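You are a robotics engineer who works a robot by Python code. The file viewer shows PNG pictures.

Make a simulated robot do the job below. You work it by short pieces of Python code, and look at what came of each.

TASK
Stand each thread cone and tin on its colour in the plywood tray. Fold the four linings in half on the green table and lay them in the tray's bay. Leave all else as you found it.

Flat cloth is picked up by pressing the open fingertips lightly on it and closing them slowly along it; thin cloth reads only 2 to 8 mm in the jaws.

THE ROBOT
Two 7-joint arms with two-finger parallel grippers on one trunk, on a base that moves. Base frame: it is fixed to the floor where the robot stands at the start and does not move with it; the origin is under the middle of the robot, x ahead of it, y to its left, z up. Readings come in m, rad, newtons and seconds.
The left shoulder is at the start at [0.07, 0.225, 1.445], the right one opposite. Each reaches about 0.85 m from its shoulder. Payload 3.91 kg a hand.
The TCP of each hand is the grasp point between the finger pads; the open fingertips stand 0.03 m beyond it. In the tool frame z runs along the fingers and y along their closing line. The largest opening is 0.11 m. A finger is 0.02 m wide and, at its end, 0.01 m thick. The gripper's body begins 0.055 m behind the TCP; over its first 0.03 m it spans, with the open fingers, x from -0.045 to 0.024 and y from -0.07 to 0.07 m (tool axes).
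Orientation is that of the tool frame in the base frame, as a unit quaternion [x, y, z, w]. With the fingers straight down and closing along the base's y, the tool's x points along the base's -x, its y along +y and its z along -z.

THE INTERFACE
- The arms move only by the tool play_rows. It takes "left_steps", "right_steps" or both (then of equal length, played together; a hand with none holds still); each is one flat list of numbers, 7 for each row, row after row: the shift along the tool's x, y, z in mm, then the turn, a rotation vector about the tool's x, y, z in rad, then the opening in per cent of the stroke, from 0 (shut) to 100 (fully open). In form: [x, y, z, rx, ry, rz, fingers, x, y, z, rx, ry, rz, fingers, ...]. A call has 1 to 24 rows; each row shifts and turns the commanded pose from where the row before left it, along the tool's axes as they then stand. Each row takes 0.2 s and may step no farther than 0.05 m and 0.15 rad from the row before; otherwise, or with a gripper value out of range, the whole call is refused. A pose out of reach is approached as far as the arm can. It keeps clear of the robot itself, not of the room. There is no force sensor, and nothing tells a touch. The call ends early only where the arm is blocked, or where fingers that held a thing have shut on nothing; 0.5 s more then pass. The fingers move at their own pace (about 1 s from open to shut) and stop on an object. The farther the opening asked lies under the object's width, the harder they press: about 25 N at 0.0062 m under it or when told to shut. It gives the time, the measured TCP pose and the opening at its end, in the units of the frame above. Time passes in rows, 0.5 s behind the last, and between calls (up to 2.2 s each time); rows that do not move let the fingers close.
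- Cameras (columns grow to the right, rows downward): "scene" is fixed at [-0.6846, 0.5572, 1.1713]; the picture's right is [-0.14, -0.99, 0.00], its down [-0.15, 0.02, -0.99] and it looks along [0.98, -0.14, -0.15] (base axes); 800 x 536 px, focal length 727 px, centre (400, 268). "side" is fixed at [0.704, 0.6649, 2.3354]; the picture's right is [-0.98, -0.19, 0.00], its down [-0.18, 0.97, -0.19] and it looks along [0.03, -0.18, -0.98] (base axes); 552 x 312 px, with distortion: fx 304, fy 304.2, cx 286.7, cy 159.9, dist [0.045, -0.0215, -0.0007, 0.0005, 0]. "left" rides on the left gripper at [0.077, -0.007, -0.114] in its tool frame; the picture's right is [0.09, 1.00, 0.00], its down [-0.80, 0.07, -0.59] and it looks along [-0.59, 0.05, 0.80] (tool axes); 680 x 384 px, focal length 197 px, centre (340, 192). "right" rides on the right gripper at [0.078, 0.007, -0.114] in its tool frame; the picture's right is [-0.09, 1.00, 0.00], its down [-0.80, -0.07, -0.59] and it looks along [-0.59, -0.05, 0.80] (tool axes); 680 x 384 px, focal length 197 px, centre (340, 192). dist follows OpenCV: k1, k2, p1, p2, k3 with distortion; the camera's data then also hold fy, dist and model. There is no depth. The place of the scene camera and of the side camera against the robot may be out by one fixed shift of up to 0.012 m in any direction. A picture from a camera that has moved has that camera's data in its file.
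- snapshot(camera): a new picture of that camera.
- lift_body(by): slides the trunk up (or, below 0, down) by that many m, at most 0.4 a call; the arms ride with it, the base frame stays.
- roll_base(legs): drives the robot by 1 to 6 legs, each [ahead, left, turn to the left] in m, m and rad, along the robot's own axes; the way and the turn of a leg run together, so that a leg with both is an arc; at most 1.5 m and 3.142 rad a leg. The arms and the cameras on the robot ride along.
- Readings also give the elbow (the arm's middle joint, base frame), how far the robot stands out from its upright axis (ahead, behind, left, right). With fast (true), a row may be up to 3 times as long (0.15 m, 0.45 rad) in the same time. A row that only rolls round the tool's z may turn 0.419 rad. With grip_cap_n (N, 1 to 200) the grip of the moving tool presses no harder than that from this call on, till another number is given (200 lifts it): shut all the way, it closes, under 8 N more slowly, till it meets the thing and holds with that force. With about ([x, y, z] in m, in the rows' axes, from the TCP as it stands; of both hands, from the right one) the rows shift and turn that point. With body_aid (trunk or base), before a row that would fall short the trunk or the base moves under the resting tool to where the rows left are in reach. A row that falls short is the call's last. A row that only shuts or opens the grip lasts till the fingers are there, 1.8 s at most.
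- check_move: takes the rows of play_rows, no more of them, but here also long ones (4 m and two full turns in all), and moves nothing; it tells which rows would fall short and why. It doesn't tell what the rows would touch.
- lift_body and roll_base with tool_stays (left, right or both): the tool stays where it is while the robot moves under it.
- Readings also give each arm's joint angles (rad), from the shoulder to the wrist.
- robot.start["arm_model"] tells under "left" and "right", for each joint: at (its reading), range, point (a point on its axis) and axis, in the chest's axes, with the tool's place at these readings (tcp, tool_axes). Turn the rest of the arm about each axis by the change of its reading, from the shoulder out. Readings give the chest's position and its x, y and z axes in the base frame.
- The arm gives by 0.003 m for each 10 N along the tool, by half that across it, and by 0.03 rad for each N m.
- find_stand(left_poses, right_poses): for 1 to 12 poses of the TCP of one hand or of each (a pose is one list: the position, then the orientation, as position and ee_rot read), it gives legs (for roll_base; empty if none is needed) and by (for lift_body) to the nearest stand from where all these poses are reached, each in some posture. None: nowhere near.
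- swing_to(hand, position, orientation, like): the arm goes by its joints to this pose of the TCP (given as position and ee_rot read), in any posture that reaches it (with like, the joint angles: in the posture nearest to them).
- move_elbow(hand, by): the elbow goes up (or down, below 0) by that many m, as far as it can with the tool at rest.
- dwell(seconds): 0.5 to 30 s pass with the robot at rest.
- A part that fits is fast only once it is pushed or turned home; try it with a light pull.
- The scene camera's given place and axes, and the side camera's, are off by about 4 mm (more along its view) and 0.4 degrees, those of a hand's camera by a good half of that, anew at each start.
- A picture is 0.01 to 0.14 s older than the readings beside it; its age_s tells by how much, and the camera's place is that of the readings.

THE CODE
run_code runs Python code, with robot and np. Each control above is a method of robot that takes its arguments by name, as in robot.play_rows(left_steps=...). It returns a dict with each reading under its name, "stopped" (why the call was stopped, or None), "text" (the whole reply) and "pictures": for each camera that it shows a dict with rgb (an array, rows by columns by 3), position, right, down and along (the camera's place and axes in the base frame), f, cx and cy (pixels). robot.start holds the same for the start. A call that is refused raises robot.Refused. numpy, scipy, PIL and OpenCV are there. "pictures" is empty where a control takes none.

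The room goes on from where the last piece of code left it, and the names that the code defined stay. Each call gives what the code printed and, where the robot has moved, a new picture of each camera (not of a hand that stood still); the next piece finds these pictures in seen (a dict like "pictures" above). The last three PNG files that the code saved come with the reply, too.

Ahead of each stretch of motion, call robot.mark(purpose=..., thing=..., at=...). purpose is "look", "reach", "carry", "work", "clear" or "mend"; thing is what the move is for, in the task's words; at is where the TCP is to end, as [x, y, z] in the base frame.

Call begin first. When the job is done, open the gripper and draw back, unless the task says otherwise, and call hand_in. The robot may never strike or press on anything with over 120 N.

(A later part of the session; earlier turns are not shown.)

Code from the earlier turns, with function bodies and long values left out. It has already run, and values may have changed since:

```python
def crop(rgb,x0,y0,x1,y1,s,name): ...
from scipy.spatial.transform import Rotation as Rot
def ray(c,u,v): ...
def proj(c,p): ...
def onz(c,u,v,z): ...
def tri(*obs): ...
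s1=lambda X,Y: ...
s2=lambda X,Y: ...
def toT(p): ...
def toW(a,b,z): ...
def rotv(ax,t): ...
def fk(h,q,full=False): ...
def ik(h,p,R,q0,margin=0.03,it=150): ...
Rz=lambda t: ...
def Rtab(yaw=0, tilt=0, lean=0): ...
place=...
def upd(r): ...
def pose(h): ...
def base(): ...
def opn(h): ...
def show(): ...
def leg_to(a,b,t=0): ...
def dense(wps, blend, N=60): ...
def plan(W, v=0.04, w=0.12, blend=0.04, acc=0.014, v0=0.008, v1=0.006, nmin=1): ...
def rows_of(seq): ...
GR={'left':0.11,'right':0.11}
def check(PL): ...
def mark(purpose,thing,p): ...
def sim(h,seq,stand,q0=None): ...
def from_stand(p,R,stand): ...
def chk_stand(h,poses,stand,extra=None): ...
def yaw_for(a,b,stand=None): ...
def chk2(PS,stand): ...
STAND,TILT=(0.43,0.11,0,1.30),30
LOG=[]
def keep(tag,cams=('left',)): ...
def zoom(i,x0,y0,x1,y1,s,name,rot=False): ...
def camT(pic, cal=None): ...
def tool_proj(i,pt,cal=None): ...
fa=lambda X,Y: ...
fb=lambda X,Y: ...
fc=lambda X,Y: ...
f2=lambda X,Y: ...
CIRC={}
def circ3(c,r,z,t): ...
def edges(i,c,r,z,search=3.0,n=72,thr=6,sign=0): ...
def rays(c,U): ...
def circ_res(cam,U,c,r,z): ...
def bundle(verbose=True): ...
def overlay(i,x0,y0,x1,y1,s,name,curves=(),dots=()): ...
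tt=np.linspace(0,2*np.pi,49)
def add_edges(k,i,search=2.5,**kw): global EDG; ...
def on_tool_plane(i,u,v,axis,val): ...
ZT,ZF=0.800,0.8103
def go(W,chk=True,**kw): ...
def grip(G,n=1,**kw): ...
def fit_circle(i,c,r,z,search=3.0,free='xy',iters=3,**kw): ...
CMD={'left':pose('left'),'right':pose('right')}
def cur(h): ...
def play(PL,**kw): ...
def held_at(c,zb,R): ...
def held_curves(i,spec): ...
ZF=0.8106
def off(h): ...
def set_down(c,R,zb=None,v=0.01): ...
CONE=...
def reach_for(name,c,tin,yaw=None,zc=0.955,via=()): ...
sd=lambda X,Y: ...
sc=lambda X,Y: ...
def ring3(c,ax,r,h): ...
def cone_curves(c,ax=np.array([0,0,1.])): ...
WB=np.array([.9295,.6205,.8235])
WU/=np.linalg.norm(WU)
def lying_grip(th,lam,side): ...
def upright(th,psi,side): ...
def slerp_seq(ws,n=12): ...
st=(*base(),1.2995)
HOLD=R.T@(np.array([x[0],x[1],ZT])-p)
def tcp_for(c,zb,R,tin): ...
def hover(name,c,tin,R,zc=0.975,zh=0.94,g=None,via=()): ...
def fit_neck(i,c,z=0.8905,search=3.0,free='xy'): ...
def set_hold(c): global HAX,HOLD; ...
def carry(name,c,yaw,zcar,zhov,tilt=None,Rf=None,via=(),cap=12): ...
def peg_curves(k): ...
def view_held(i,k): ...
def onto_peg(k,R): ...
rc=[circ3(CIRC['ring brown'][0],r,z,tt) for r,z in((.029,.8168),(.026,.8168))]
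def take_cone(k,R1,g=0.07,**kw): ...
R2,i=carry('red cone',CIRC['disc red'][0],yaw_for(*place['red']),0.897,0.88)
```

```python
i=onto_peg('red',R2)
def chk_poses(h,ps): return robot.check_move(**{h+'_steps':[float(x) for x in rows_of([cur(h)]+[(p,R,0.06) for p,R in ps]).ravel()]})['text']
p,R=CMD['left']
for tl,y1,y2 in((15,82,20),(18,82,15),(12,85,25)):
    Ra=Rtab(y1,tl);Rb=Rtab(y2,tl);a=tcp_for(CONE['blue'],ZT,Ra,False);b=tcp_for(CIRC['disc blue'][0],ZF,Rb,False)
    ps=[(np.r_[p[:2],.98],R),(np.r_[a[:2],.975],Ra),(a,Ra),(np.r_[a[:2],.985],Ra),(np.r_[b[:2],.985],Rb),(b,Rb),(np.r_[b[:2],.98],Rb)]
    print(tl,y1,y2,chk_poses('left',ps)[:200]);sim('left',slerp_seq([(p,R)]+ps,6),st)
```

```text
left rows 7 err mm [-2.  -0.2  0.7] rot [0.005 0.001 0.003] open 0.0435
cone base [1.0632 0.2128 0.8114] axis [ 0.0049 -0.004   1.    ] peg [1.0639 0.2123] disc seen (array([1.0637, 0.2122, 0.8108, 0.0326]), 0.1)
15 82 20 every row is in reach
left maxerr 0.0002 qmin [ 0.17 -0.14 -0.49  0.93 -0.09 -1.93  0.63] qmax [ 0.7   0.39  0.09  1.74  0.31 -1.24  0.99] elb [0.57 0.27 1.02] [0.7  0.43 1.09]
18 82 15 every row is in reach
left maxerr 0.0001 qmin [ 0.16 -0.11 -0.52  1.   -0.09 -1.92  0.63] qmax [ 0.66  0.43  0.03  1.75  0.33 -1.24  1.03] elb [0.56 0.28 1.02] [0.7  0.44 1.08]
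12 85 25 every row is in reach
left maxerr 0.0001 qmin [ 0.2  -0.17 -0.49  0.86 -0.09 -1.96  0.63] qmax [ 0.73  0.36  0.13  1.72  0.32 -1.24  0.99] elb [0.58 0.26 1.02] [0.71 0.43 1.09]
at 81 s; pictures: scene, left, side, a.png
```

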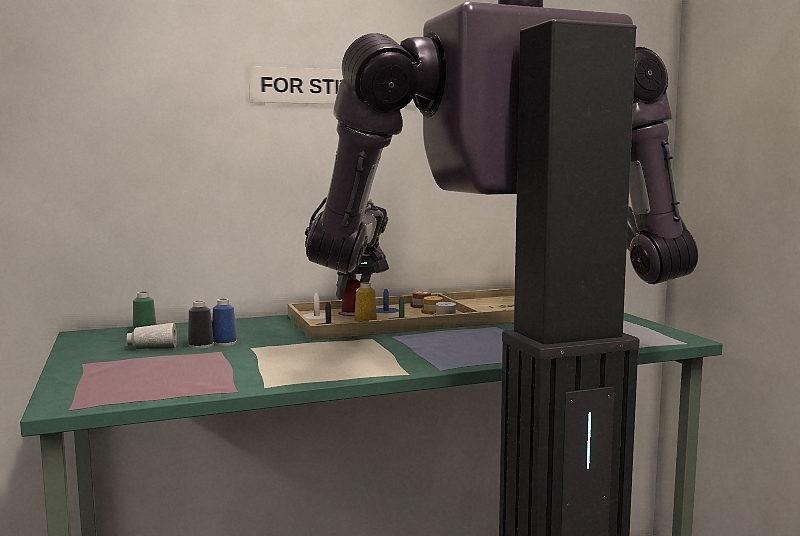

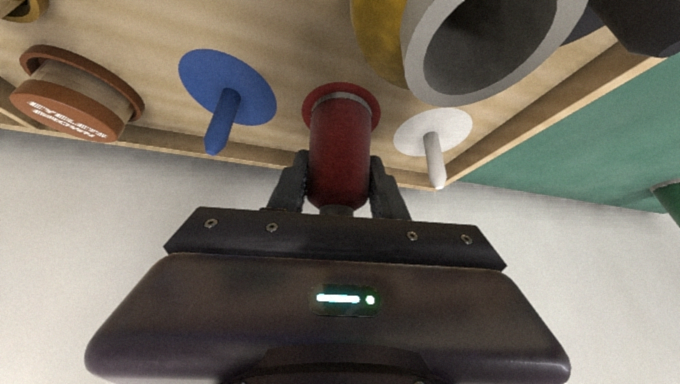

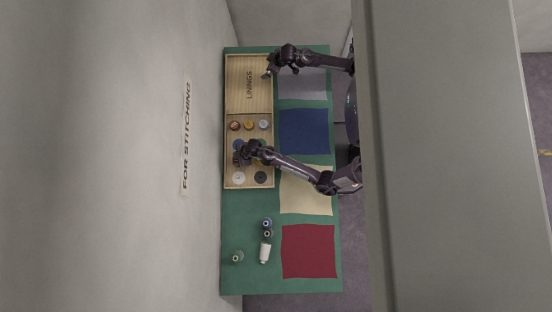

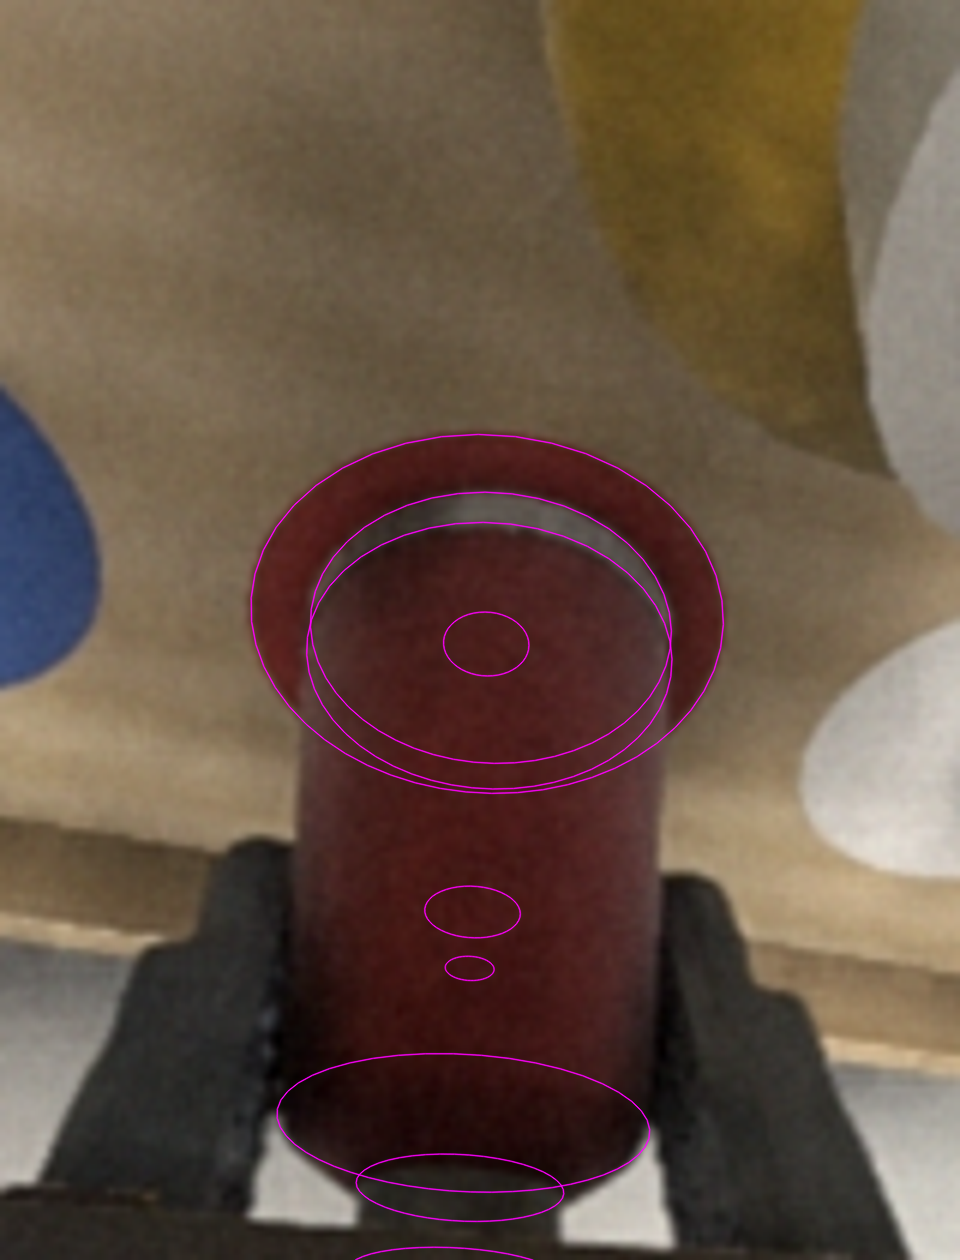

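```python
mark('clear','red cone',CMD['left'][0]+[0,0,0.1]);grip({'left':0.064})
HG=[0.058]
def tcp_for(c,zb,R,tin):
    hG,d=(0.0255,0.0185) if tin else (HG[0],0.006)
    return np.array([c[0],c[1],zb+hG])-d*R[:,2]
HG[0]=0.066;CONE['blue']=np.array([.9249,.5238])
i=take_cone('blue',Rtab(85,18),g=0.066,zh=0.942)
```

```text
grip {'left': 0.0644} None
left rows 17 err mm [-1.9 -0.1  0.8] rot [ 0.001 -0.002 -0.002] open 0.0644
left [0.9229 0.5218 0.9428] z [ 0.0299  0.3091 -0.9506] y [-0.996   0.089  -0.0024] open 0.0644 q [ 0.16  0.42  0.    1.7   0.39 -1.84  1.04] elb [0.5706 0.4459 1.033 ]
right [ 0.8892 -0.2175  0.9797] z [ 0.453  -0.2061 -0.8674] y [0.418  0.9084 0.0024] open 0.11 q [-0.21  0.18  0.11  2.22 -0.   -1.54  0.41] elb [ 0.4671 -0.1824  1.007 ]
base [0.4341 0.0951 0.005 ] chest z 1.2999 stopped None t 86.3
neck [0.925  0.5241 0.8905 0.0078] 0.3 [0.9249 0.5238]
left rows 5 err mm [-1.8 -0.2  1.3] rot [ 0.001 -0.002 -0.002] open 0.0644
grip {'left': 0.0452} None
left [0.9245 0.5215 0.8725] z [ 0.0307  0.3049 -0.9519] y [-0.996   0.0892 -0.0035] open 0.0452 q [ 0.13  0.34  0.    1.56  0.41 -1.65  1.03] elb [0.564  0.4248 1.023 ]
right [ 0.8892 -0.2176  0.9795] z [ 0.453  -0.2061 -0.8674] y [0.418  0.9084 0.0024] open 0.11 q [-0.21  0.18  0.11  2.22 -0.   -1.54  0.41] elb [ 0.4671 -0.1824  1.007 ]
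base [0.4341 0.0951 0.005 ] chest z 1.2998 stopped None t 89.7
hold [0.0198 0.     0.0698]
at 90 s; pictures: scene, left, side, a.png
```

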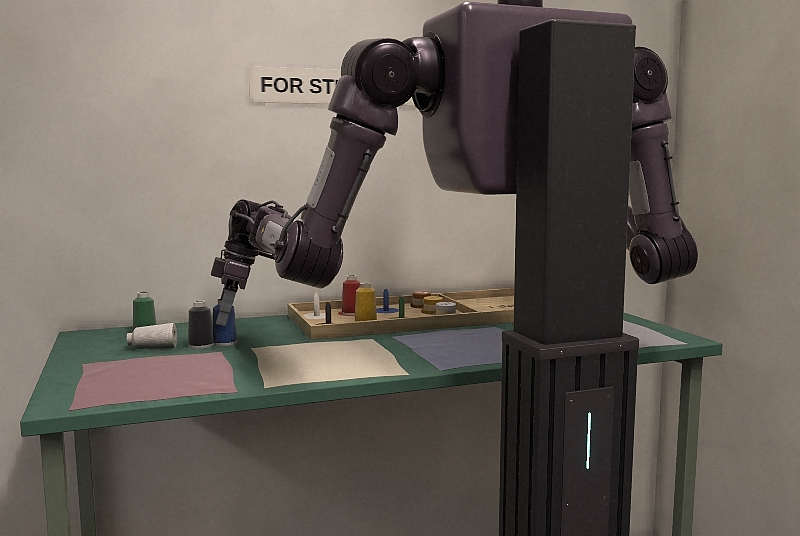

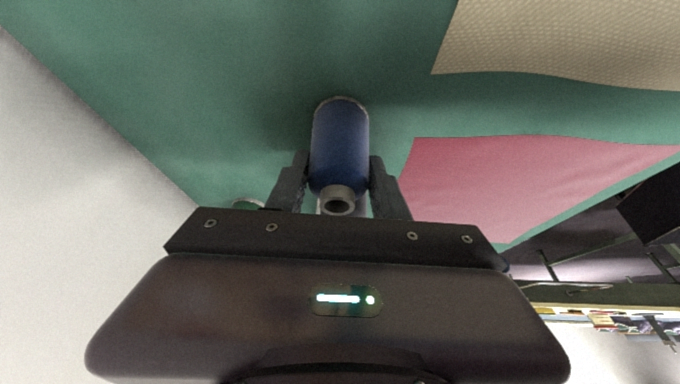

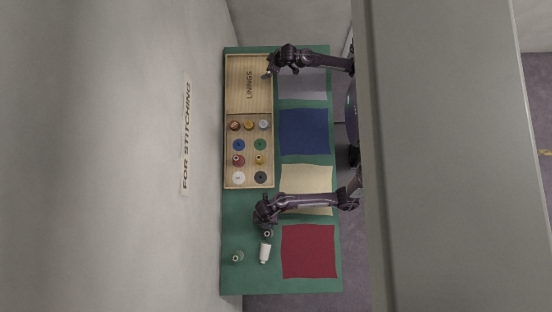

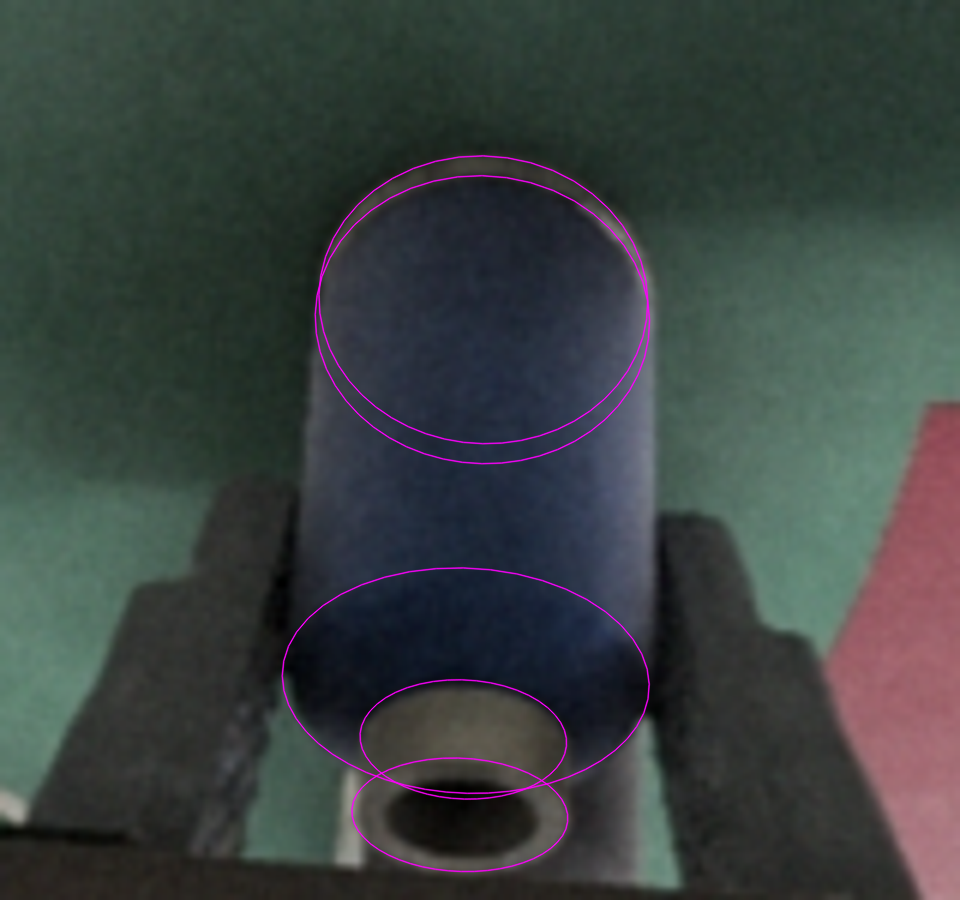

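```python
p,R=CMD['left'];g=GR['left'];c=CIRC['disc blue'][0];R2=Rtab(15,18)
mark('carry','blue cone',held_at(c,ZF,R2))
W=[(p+[0.002,-0.012,0.05],R,g),(held_at([0.975,0.41],0.925,Rtab(66,18)),Rtab(66,18),g),(held_at(c,0.932,R2),R2,g),(held_at(c,0.88,R2),R2,g)]
go({'left':W},v=[0.02,0.035,0.04,0.018],blend=[0.025,0.05,0.028],acc=0.01,w=0.13,grip_cap_n=12)
i=keep('blue over place')[0];show();view_held(i,'blue')
```

```text
left rows 18 err mm [-0.8 -0.1  1.1] rot [0.    0.    0.002] open 0.0448
left [1.0602 0.1266 0.9536] z [ 0.2982  0.0809 -0.9511] y [-0.2612  0.9653  0.0002] open 0.0448 q [ 0.61 -0.09 -0.52  1.25  0.06 -1.6   0.72] elb [0.6916 0.2859 1.066 ]
right [ 0.8893 -0.2188  0.9792] z [ 0.453  -0.2061 -0.8674] y [0.418  0.9084 0.0024] open 0.11 q [-0.21  0.18  0.11  2.22 -0.   -1.54  0.41] elb [ 0.4661 -0.1821  1.007 ]
base [0.4341 0.0951 0.005 ] chest z 1.2999 stopped None t 94.3
cone base [1.0628 0.1273 0.8811] axis [-0.0016 -0.0043  1.    ] peg [1.0636 0.1274] disc seen (array([1.0637, 0.1275, 0.8108, 0.0326]), 0.07)
at 94 s; pictures: scene, left, side, a.png
```

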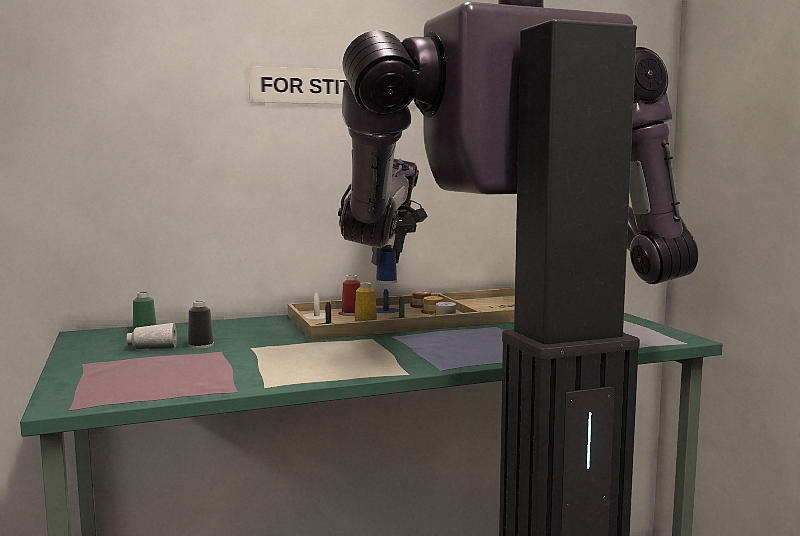

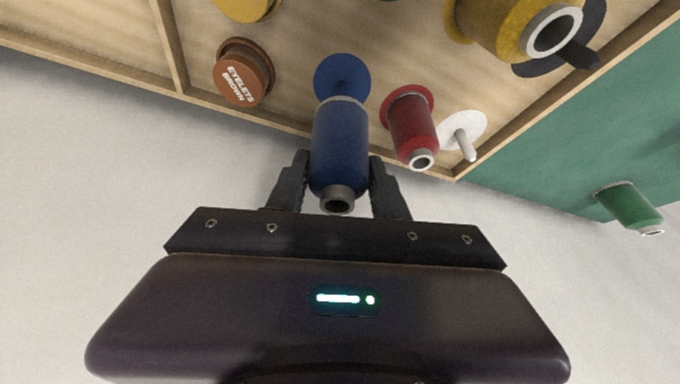

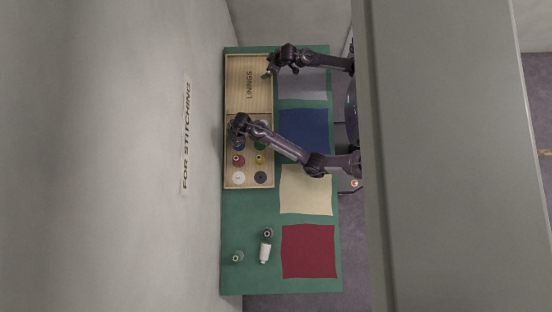

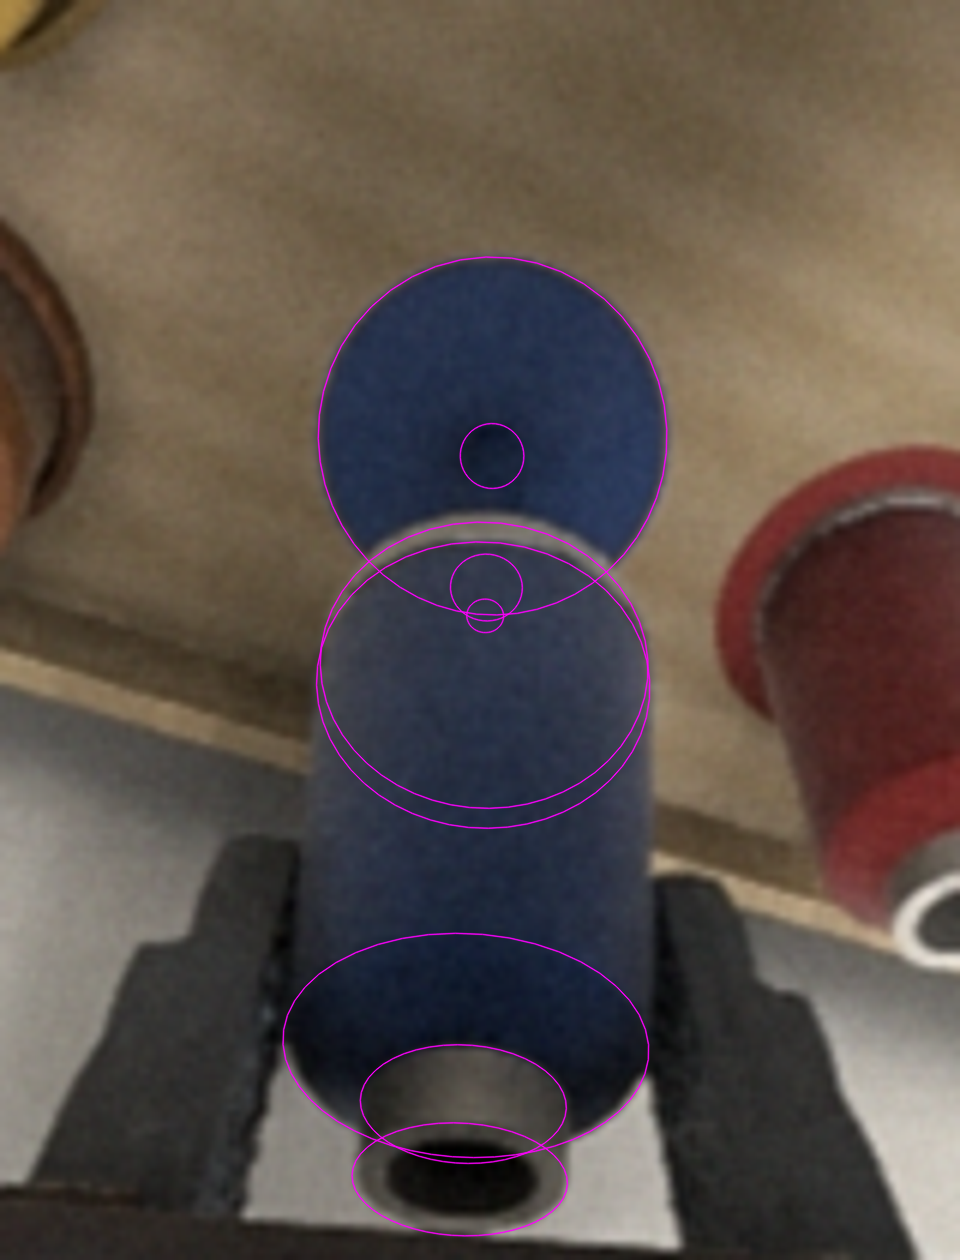

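```python
HOLD=HOLD+R2.T@(-0.0016*np.array([np.cos(np.radians(15)),np.sin(np.radians(15)),0])+[0,0,-0.0005])
i=onto_peg('blue',R2)
```

```text
left rows 7 err mm [-1.3  0.5  1.4] rot [0.002 0.    0.003] open 0.0448
cone base [1.063  0.1281 0.8117] axis [-0.0016 -0.0063  1.    ] peg [1.0636 0.1274] disc seen (array([1.0636, 0.1277, 0.8108, 0.0326]), 0.1)
at 96 s; pictures: scene, left, side, a.png
```

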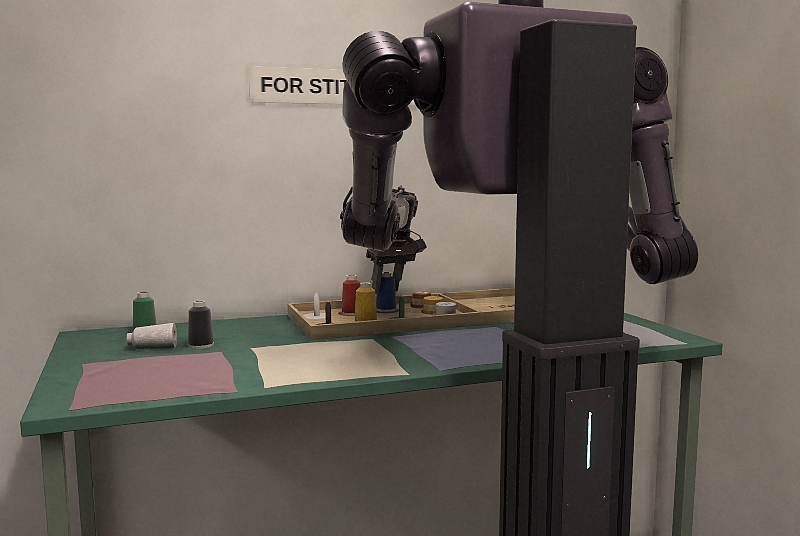

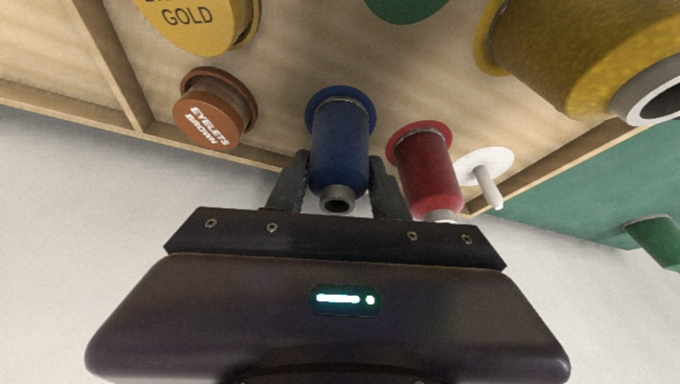

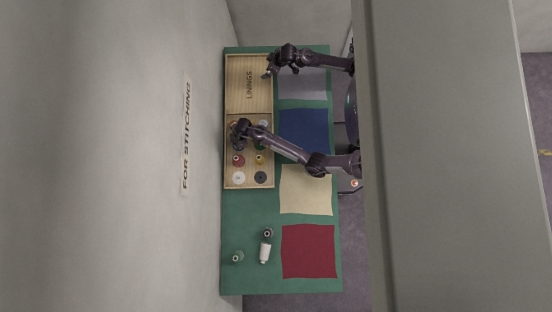

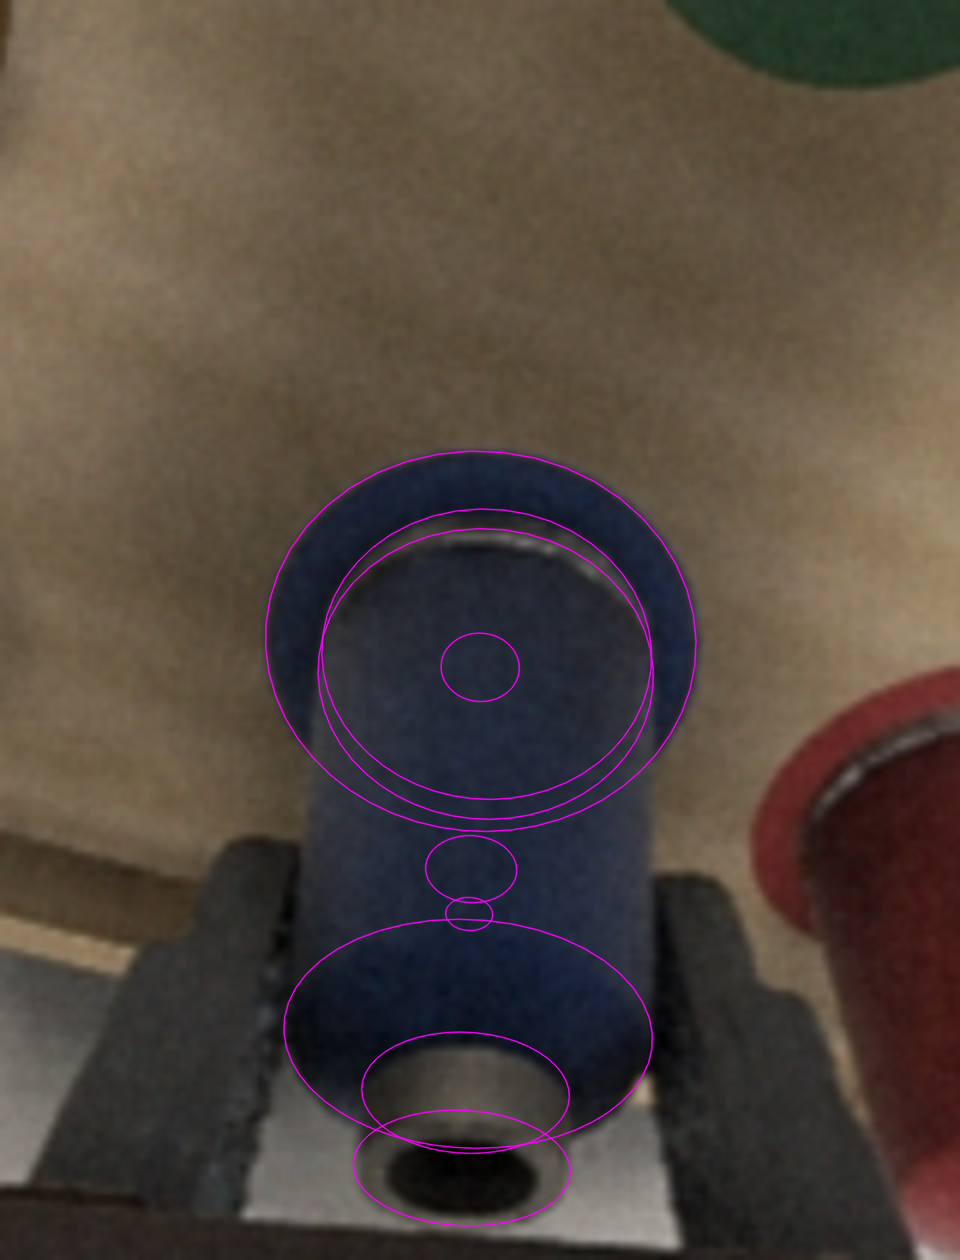

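```python
mark('clear','blue cone',CMD['left'][0]+[0,0,0.1]);grip({'left':0.063})
HG[0]=0.058
i=take_cone('green',Rtab(yaw_for(*CONE['green']),TILT),zc=0.978)
```

```text
grip {'left': 0.0629} None
left rows 20 err mm [-2.2 -0.3  1.7] rot [0.002 0.002 0.001] open 0.069
left [1.0604 0.6741 0.9417] z [ 0.4115  0.2829 -0.8664] y [-0.5625  0.8268  0.0028] open 0.069 q [ 0.55  0.4   0.39  1.07 -0.18 -1.19  0.27] elb [0.664  0.4473 1.076 ]
right [ 0.8892 -0.2171  0.9798] z [ 0.4521 -0.2084 -0.8673] y [0.4202 0.9074 0.001 ] open 0.11 q [-0.21  0.18  0.11  2.22 -0.   -1.54  0.41] elb [ 0.4661 -0.1821  1.007 ]
base [0.4341 0.0951 0.005 ] chest z 1.2995 stopped None t 102.0
neck [1.0645 0.6757 0.8905 0.0078] 0.27 [1.0651 0.676 ]
left rows 6 err mm [-2.4 -0.2  1.7] rot [0.004 0.    0.003] open 0.069
grip {'left': 0.0439} None
left [1.0613 0.6739 0.8632] z [ 0.4134  0.282  -0.8658] y [-0.5641  0.8257 -0.0004] open 0.0439 q [ 0.55  0.4   0.35  0.84 -0.13 -0.97  0.26] elb [0.6661 0.4479 1.077 ]
right [ 0.8893 -0.217   0.9799] z [ 0.4521 -0.2084 -0.8673] y [0.4202 0.9074 0.001 ] open 0.11 q [-0.21  0.18  0.11  2.22 -0.   -1.54  0.41] elb [ 0.4661 -0.1821  1.007 ]
base [0.4341 0.0951 0.005 ] chest z 1.2995 stopped None t 106.0
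hold [ 0.0285 -0.0002  0.0565]
at 106 s; pictures: scene, left, side, a.png
```

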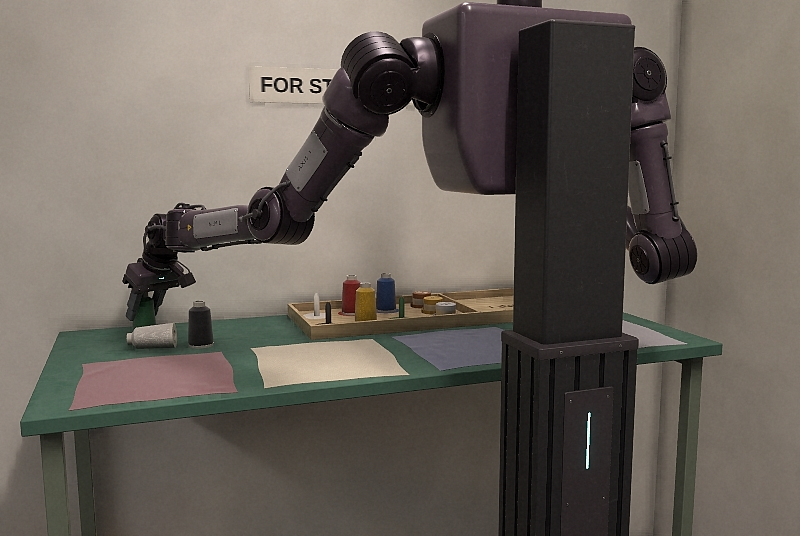

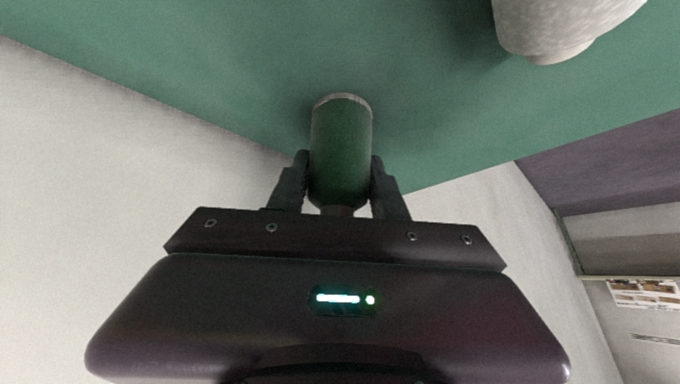

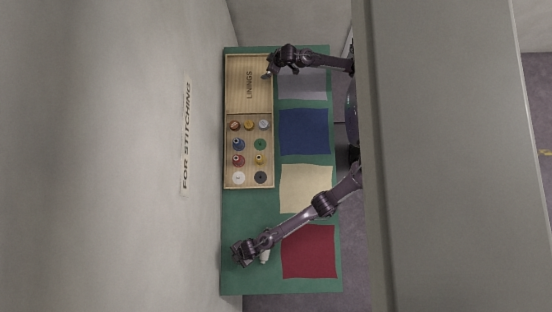

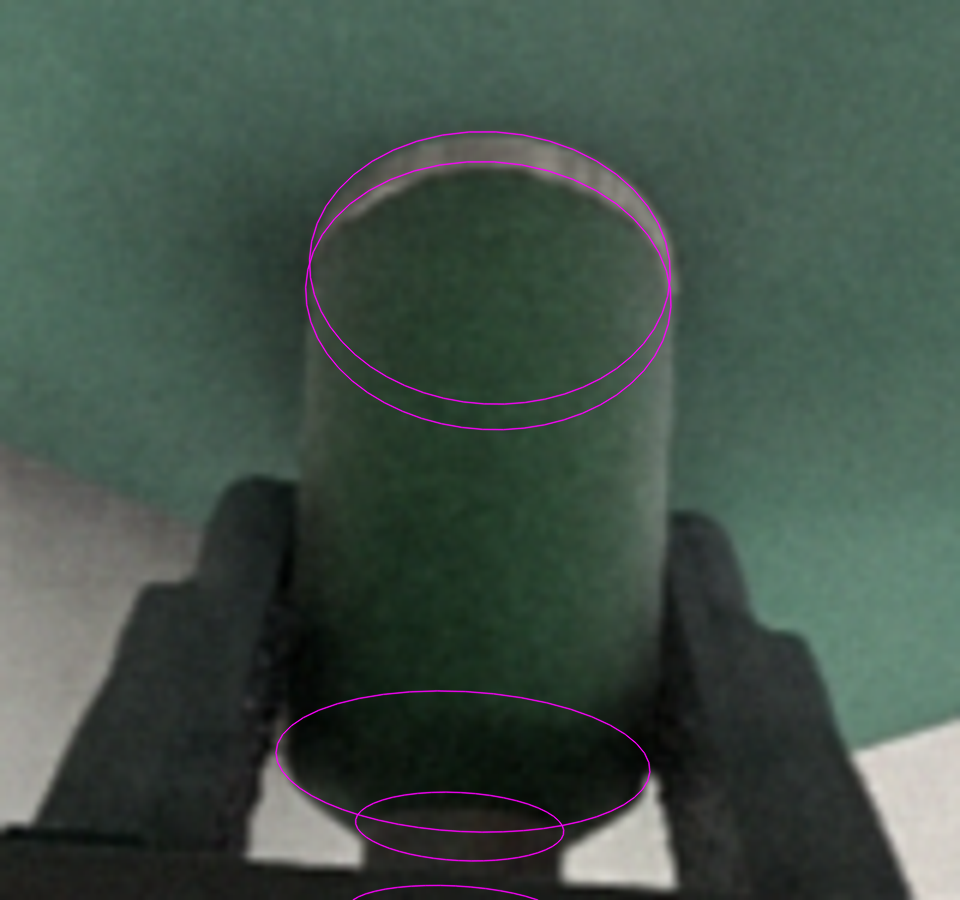

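```python
p,R=CMD['left'];g=GR['left'];c=CIRC['disc green'][0];R2=Rtab(2,TILT);Rm=Rtab(19,TILT);HOLD[1]=0.0004
mark('carry','green cone',held_at(c,ZF,R2))
W=[(p+[0,-0.004,0.06],R,g),(held_at([1.03,0.42],0.925,Rm),Rm,g),(held_at(c,0.93,R2),R2,g),(held_at(c,0.88,R2),R2,g)]
go({'left':W},v=[0.024,0.04,0.04,0.018],blend=[0.03,0.05,0.028],acc=0.01,grip_cap_n=12)
i=keep('green over place')[0];show();view_held(i,'green')
```

```text
left rows 21 err mm [-1.  -0.4  0.1] rot [ 0.002 -0.     0.001] open 0.0435
left [0.9492 0.1267 0.9433] z [ 0.4999  0.0196 -0.8659] y [-0.0355  0.9994  0.0021] open 0.0435 q [ 0.31  0.23 -0.77  1.81  0.   -1.51  0.83] elb [0.6114 0.3788 1.023 ]
right [ 0.8892 -0.2185  0.9793] z [ 0.453  -0.2061 -0.8674] y [0.418  0.9084 0.0024] open 0.11 q [-0.21  0.18  0.11  2.22 -0.   -1.54  0.41] elb [ 0.4671 -0.1824  1.007 ]
base [0.4341 0.0951 0.005 ] chest z 1.2995 stopped None t 111.4
cone base [0.9528 0.1274 0.8801] axis [ 0.0003 -0.0025  1.    ] peg [0.9538 0.1276] disc seen (array([0.9534, 0.1276, 0.8108, 0.0326]), 0.09)
at 111 s; pictures: scene, left, side, a.png
```

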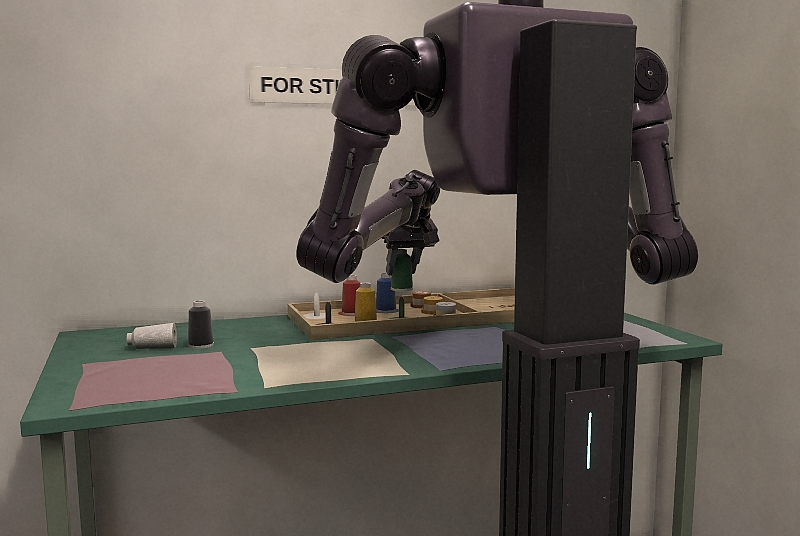

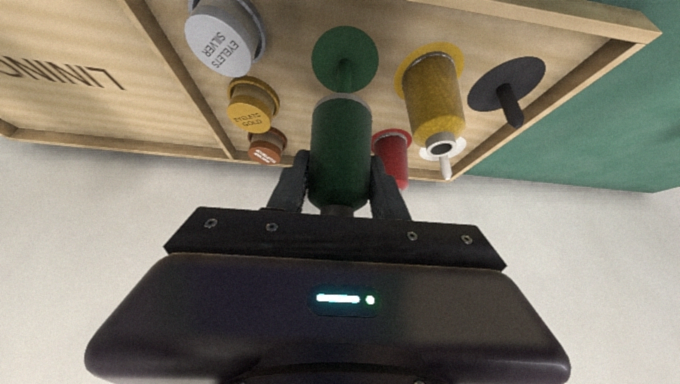

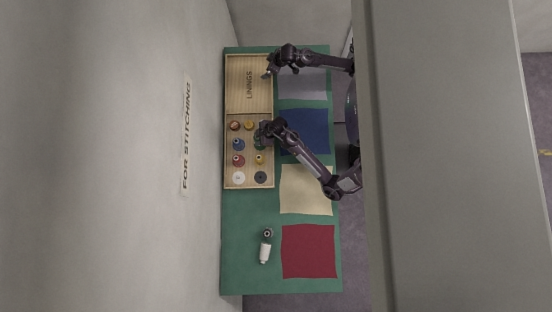

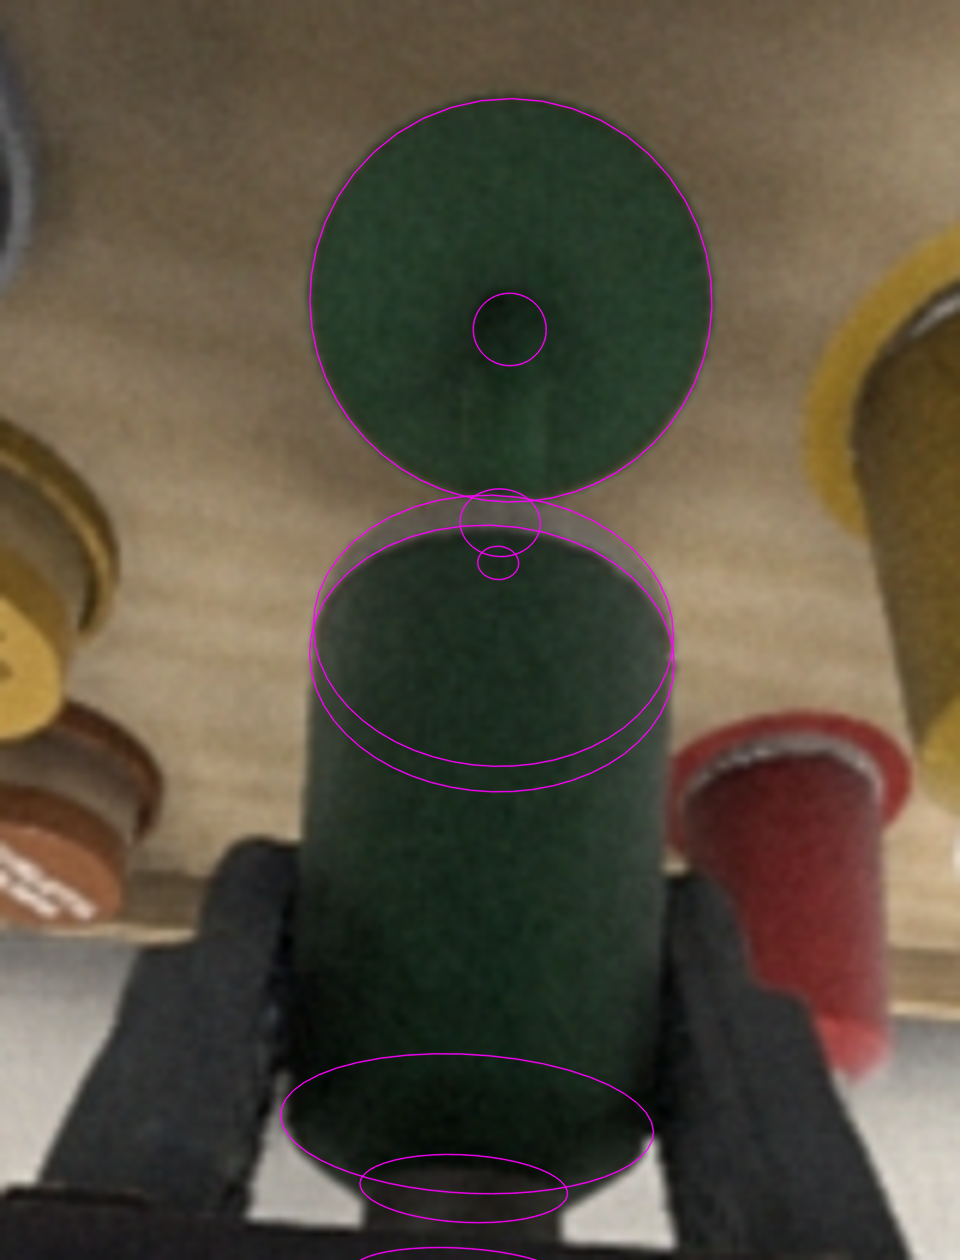

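```python
i=onto_peg('green',R2)
i1,i2=keep('white lying',('scene','side'));print(i1,i2)
overlay(i1,110,290,230,360,10,'b.png',cone_curves(WB,-WU));overlay(i2,245,222,285,272,20,'c.png',cone_curves(WB,-WU))
```

```text
left rows 7 err mm [-0.7 -0.   0.1] rot [ 0.004 -0.001  0.003] open 0.0435
cone base [0.9538 0.1282 0.811 ] axis [-0.0004 -0.0039  1.    ] peg [0.9538 0.1276] disc seen (array([0.9533, 0.1276, 0.8108, 0.0326]), 0.11)
36 37
at 113 s; pictures: scene, left, side, a.png, b.png, c.png
```

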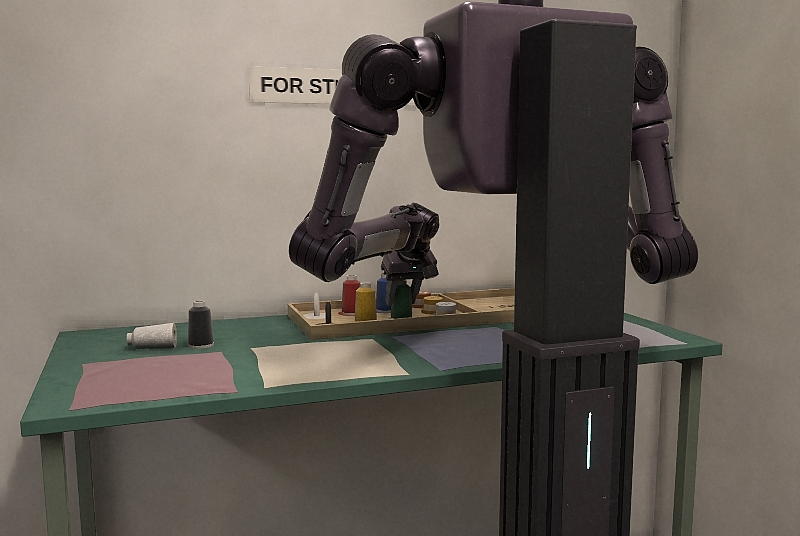

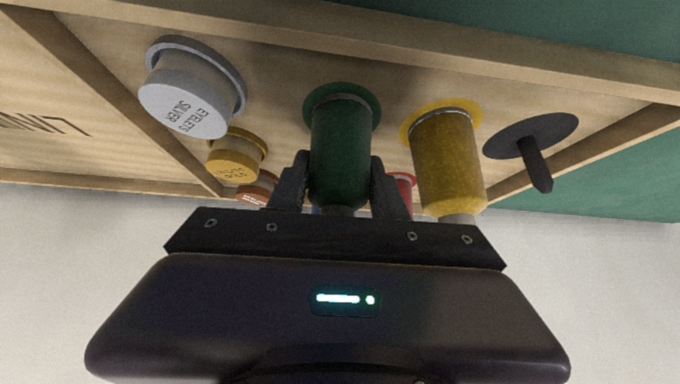

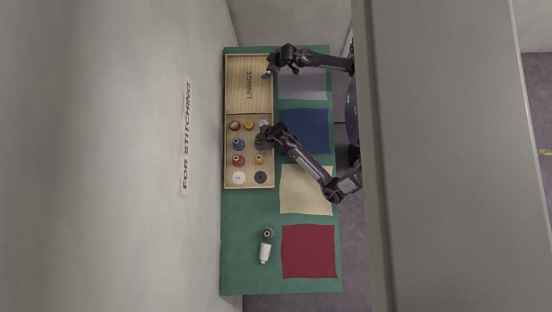

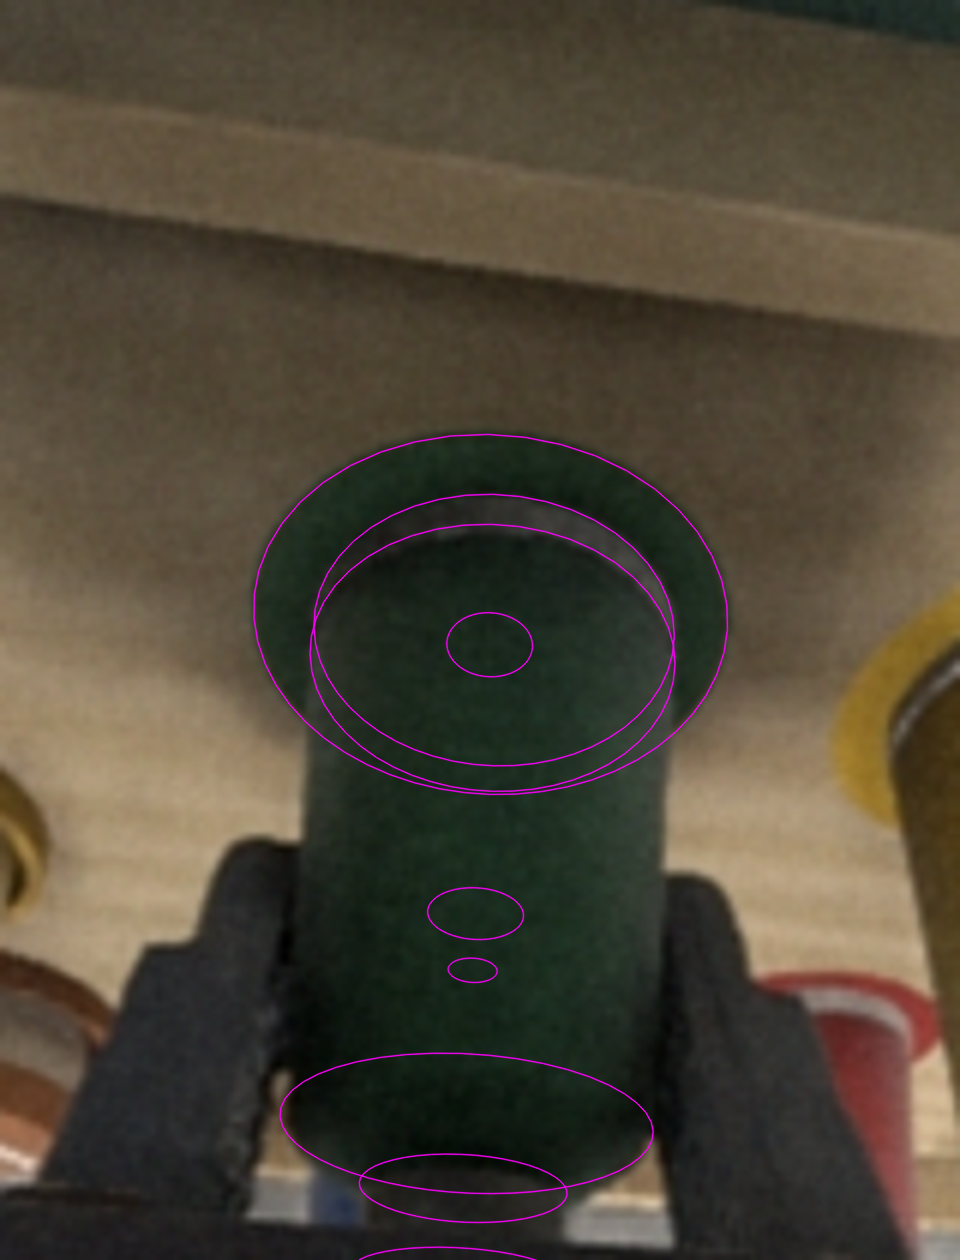

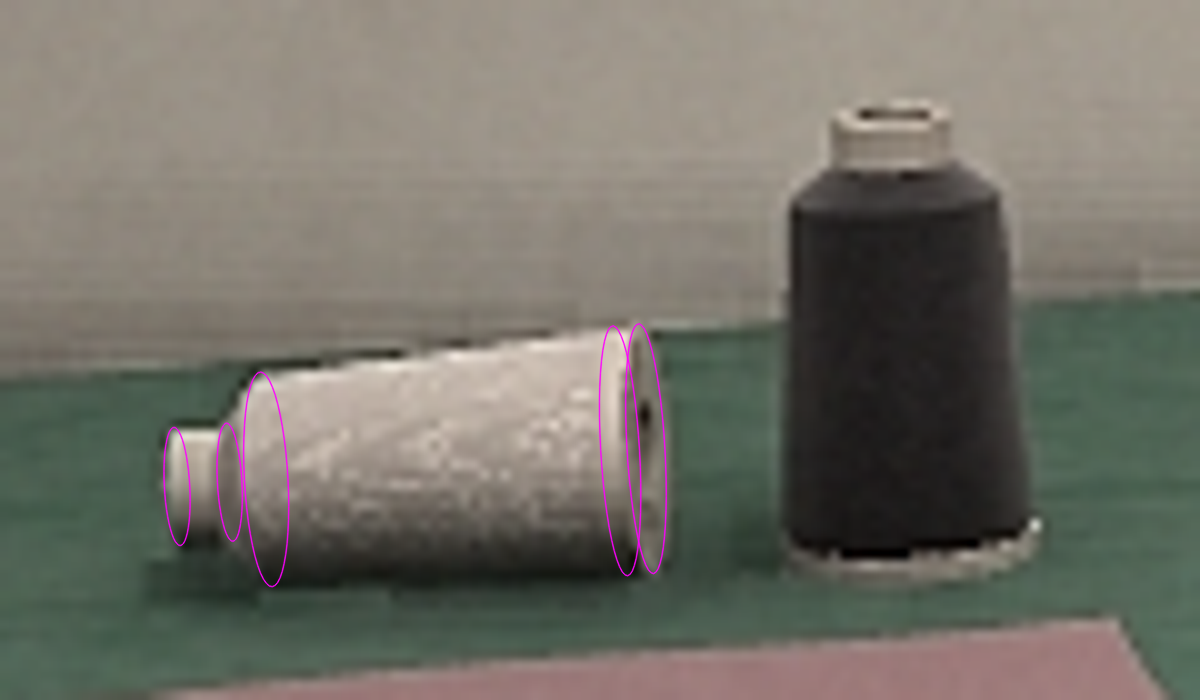

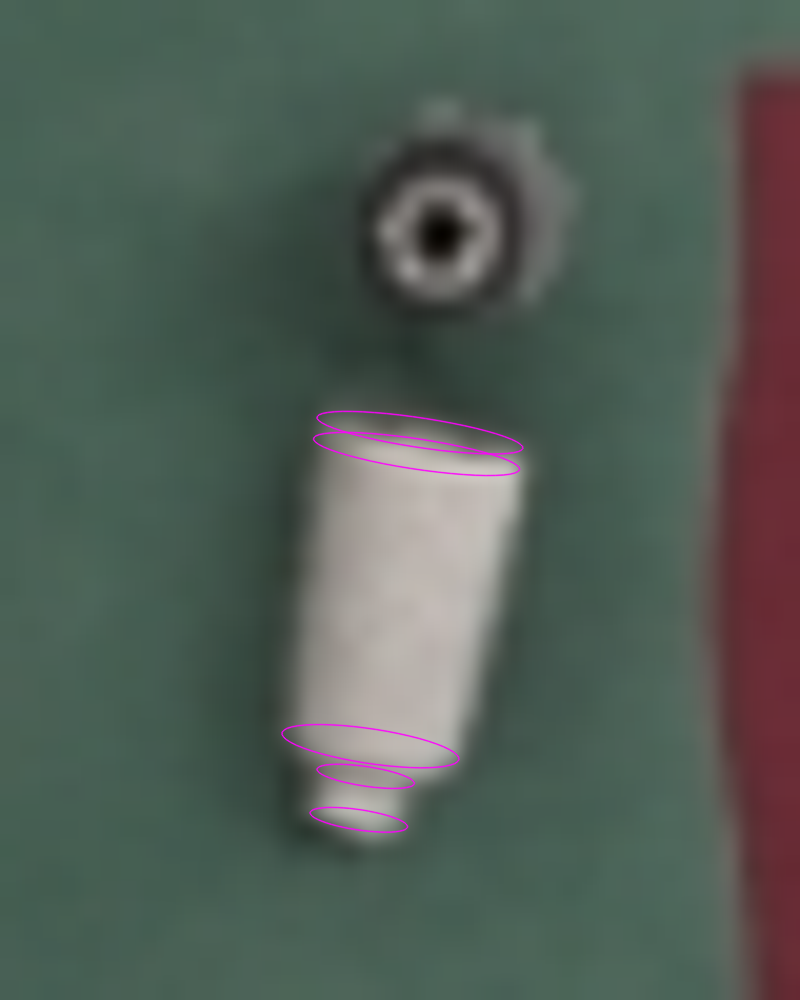

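```python
def chk3(h,poses,stand,pre):
    seq=[cur(h)]+[(p,R,0.06) for p,R in pre]+[(*from_stand(p,R,stand),0.06) for p,R in poses]
    return robot.check_move(**{h+'_steps':[float(x) for x in rows_of(seq).ravel()]})['text']
def mid(Ra,Rb,s): return Ra@Rot.from_rotvec(s*Rot.from_matrix(Ra.T@Rb).as_rotvec()).as_matrix()
p,R=CMD['left'];pre=[(np.r_[p[:2],0.98],R)];pw=CIRC['disc white'][0]
for sb,th,lam,psi in [(0.33,60,5,-15),(0.38,60,5,-20),(0.38,58,0,-15),(0.30,60,8,-10)]:
    S2=(0.435,sb,0,1.2995);Rp_=lying_grip(th,lam,-1);pp=WB-WU*0.052-0.018*Rp_[:,2];Ru=upright(th,psi,-1);pu=np.r_[pw,ZF+.052]-0.018*Ru[:,2]
    Rb=Rtab(-90,0);bk=np.r_[CONE['black'],.872];bp=np.r_[CIRC['disc black'][0],.883]
    ps=[(np.array([.94,.55,.98]),mid(R,Rp_,.6)),(pp+[0,0,.09],Rp_),(pp,Rp_),(pp+[0,0,.11],Rp_),(np.array([1.0,.52,.96]),mid(Rp_,Ru,.5)),(pu+[0,0,.075],Ru),(pu,Ru),(pu+[-.02,.01,.09],Ru),(np.array([.95,.45,.97]),mid(Ru,Rb,.5)),(bk+[0,0,.07],Rb),(bk,Rb),(bk+[0,0,.09],Rb),(bp+[0,0,.08],Rb),(bp,Rb)]
    print(sb,th,lam,psi,chk3('left',ps,S2,pre)[:220])
    Q=sim('left',slerp_seq([(pre[0][0]+[0,sb-.095,0],R)]+ps,6),S2);print(np.round(Q[[17,41,65,83]],2))
```

```text
0.33 60 5 -15 every row is in reach
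left maxerr 0.0457 qmin [ 0.05 -0.37 -0.96  1.1  -0.7  -1.98 -2.66] qmax [ 0.58  0.37  0.88  1.98  1.05 -0.57  0.62] elb [0.54 0.45 1.  ] [0.68 0.65 1.06]
[[ 0.54 -0.03  0.83  1.1   0.07 -1.86 -2.5 ]
 [ 0.41  0.15 -0.96  1.27  0.32 -0.57 -2.61]
 [ 0.15  0.05 -0.05  1.62  0.29 -1.79 -1.81]
 [ 0.44 -0.24 -0.47  1.2   0.06 -1.7  -1.11]]
0.38 60 5 -20 every row is in reach
left maxerr 0.0414 qmin [ 0.03 -0.37 -1.18  1.05 -0.66 -1.98 -2.43] qmax [ 0.6   0.33  0.83  1.98  0.82 -0.57  0.64] elb [0.53 0.5  1.  ] [0.68 0.68 1.07]
[[ 0.49 -0.15  0.78  1.21  0.06 -1.85 -2.43]
 [ 0.57  0.13 -1.18  1.17  0.27 -0.57 -2.4 ]
 [ 0.16  0.03 -0.17  1.62  0.3  -1.79 -1.7 ]
 [ 0.51 -0.33 -0.52  1.05  0.08 -1.65 -1.04]]
0.38 58 0 -15 every row is in reach
left maxerr 0.0559 qmin [ 0.06 -0.37 -1.31  1.05 -0.67 -1.98 -2.4 ] qmax [ 0.69  0.33  0.81  1.96  0.71 -0.7   0.63] elb [0.54 0.5  1.  ] [0.7  0.68 1.08]
[[ 0.52 -0.09  0.73  1.11  0.11 -1.89 -2.4 ]
 [ 0.66  0.12 -1.31  1.15  0.3  -0.7  -2.24]
 [ 0.16  0.04 -0.18  1.62  0.31 -1.79 -1.7 ]
 [ 0.51 -0.33 -0.52  1.05  0.08 -1.65 -1.04]]
0.3 60 8 -10 every row is in reach
left maxerr 0.0414 qmin [ 0.05 -0.37 -1.07  1.05 -0.73 -1.98 -2.57] qmax [ 0.6   0.41  0.92  1.99  0.87 -0.64  0.62] elb [0.54 0.42 1.  ] [0.68 0.63 1.06]
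[[ 0.57  0.01  0.92  1.05 -0.01 -1.84 -2.51]
 [ 0.46  0.24 -1.07  1.3   0.4  -0.64 -2.48]
 [ 0.16  0.07  0.01  1.61  0.32 -1.79 -1.9 ]
 [ 0.4  -0.19 -0.43  1.28  0.04 -1.72 -1.14]]
at 113 s; pictures: scene, side
```

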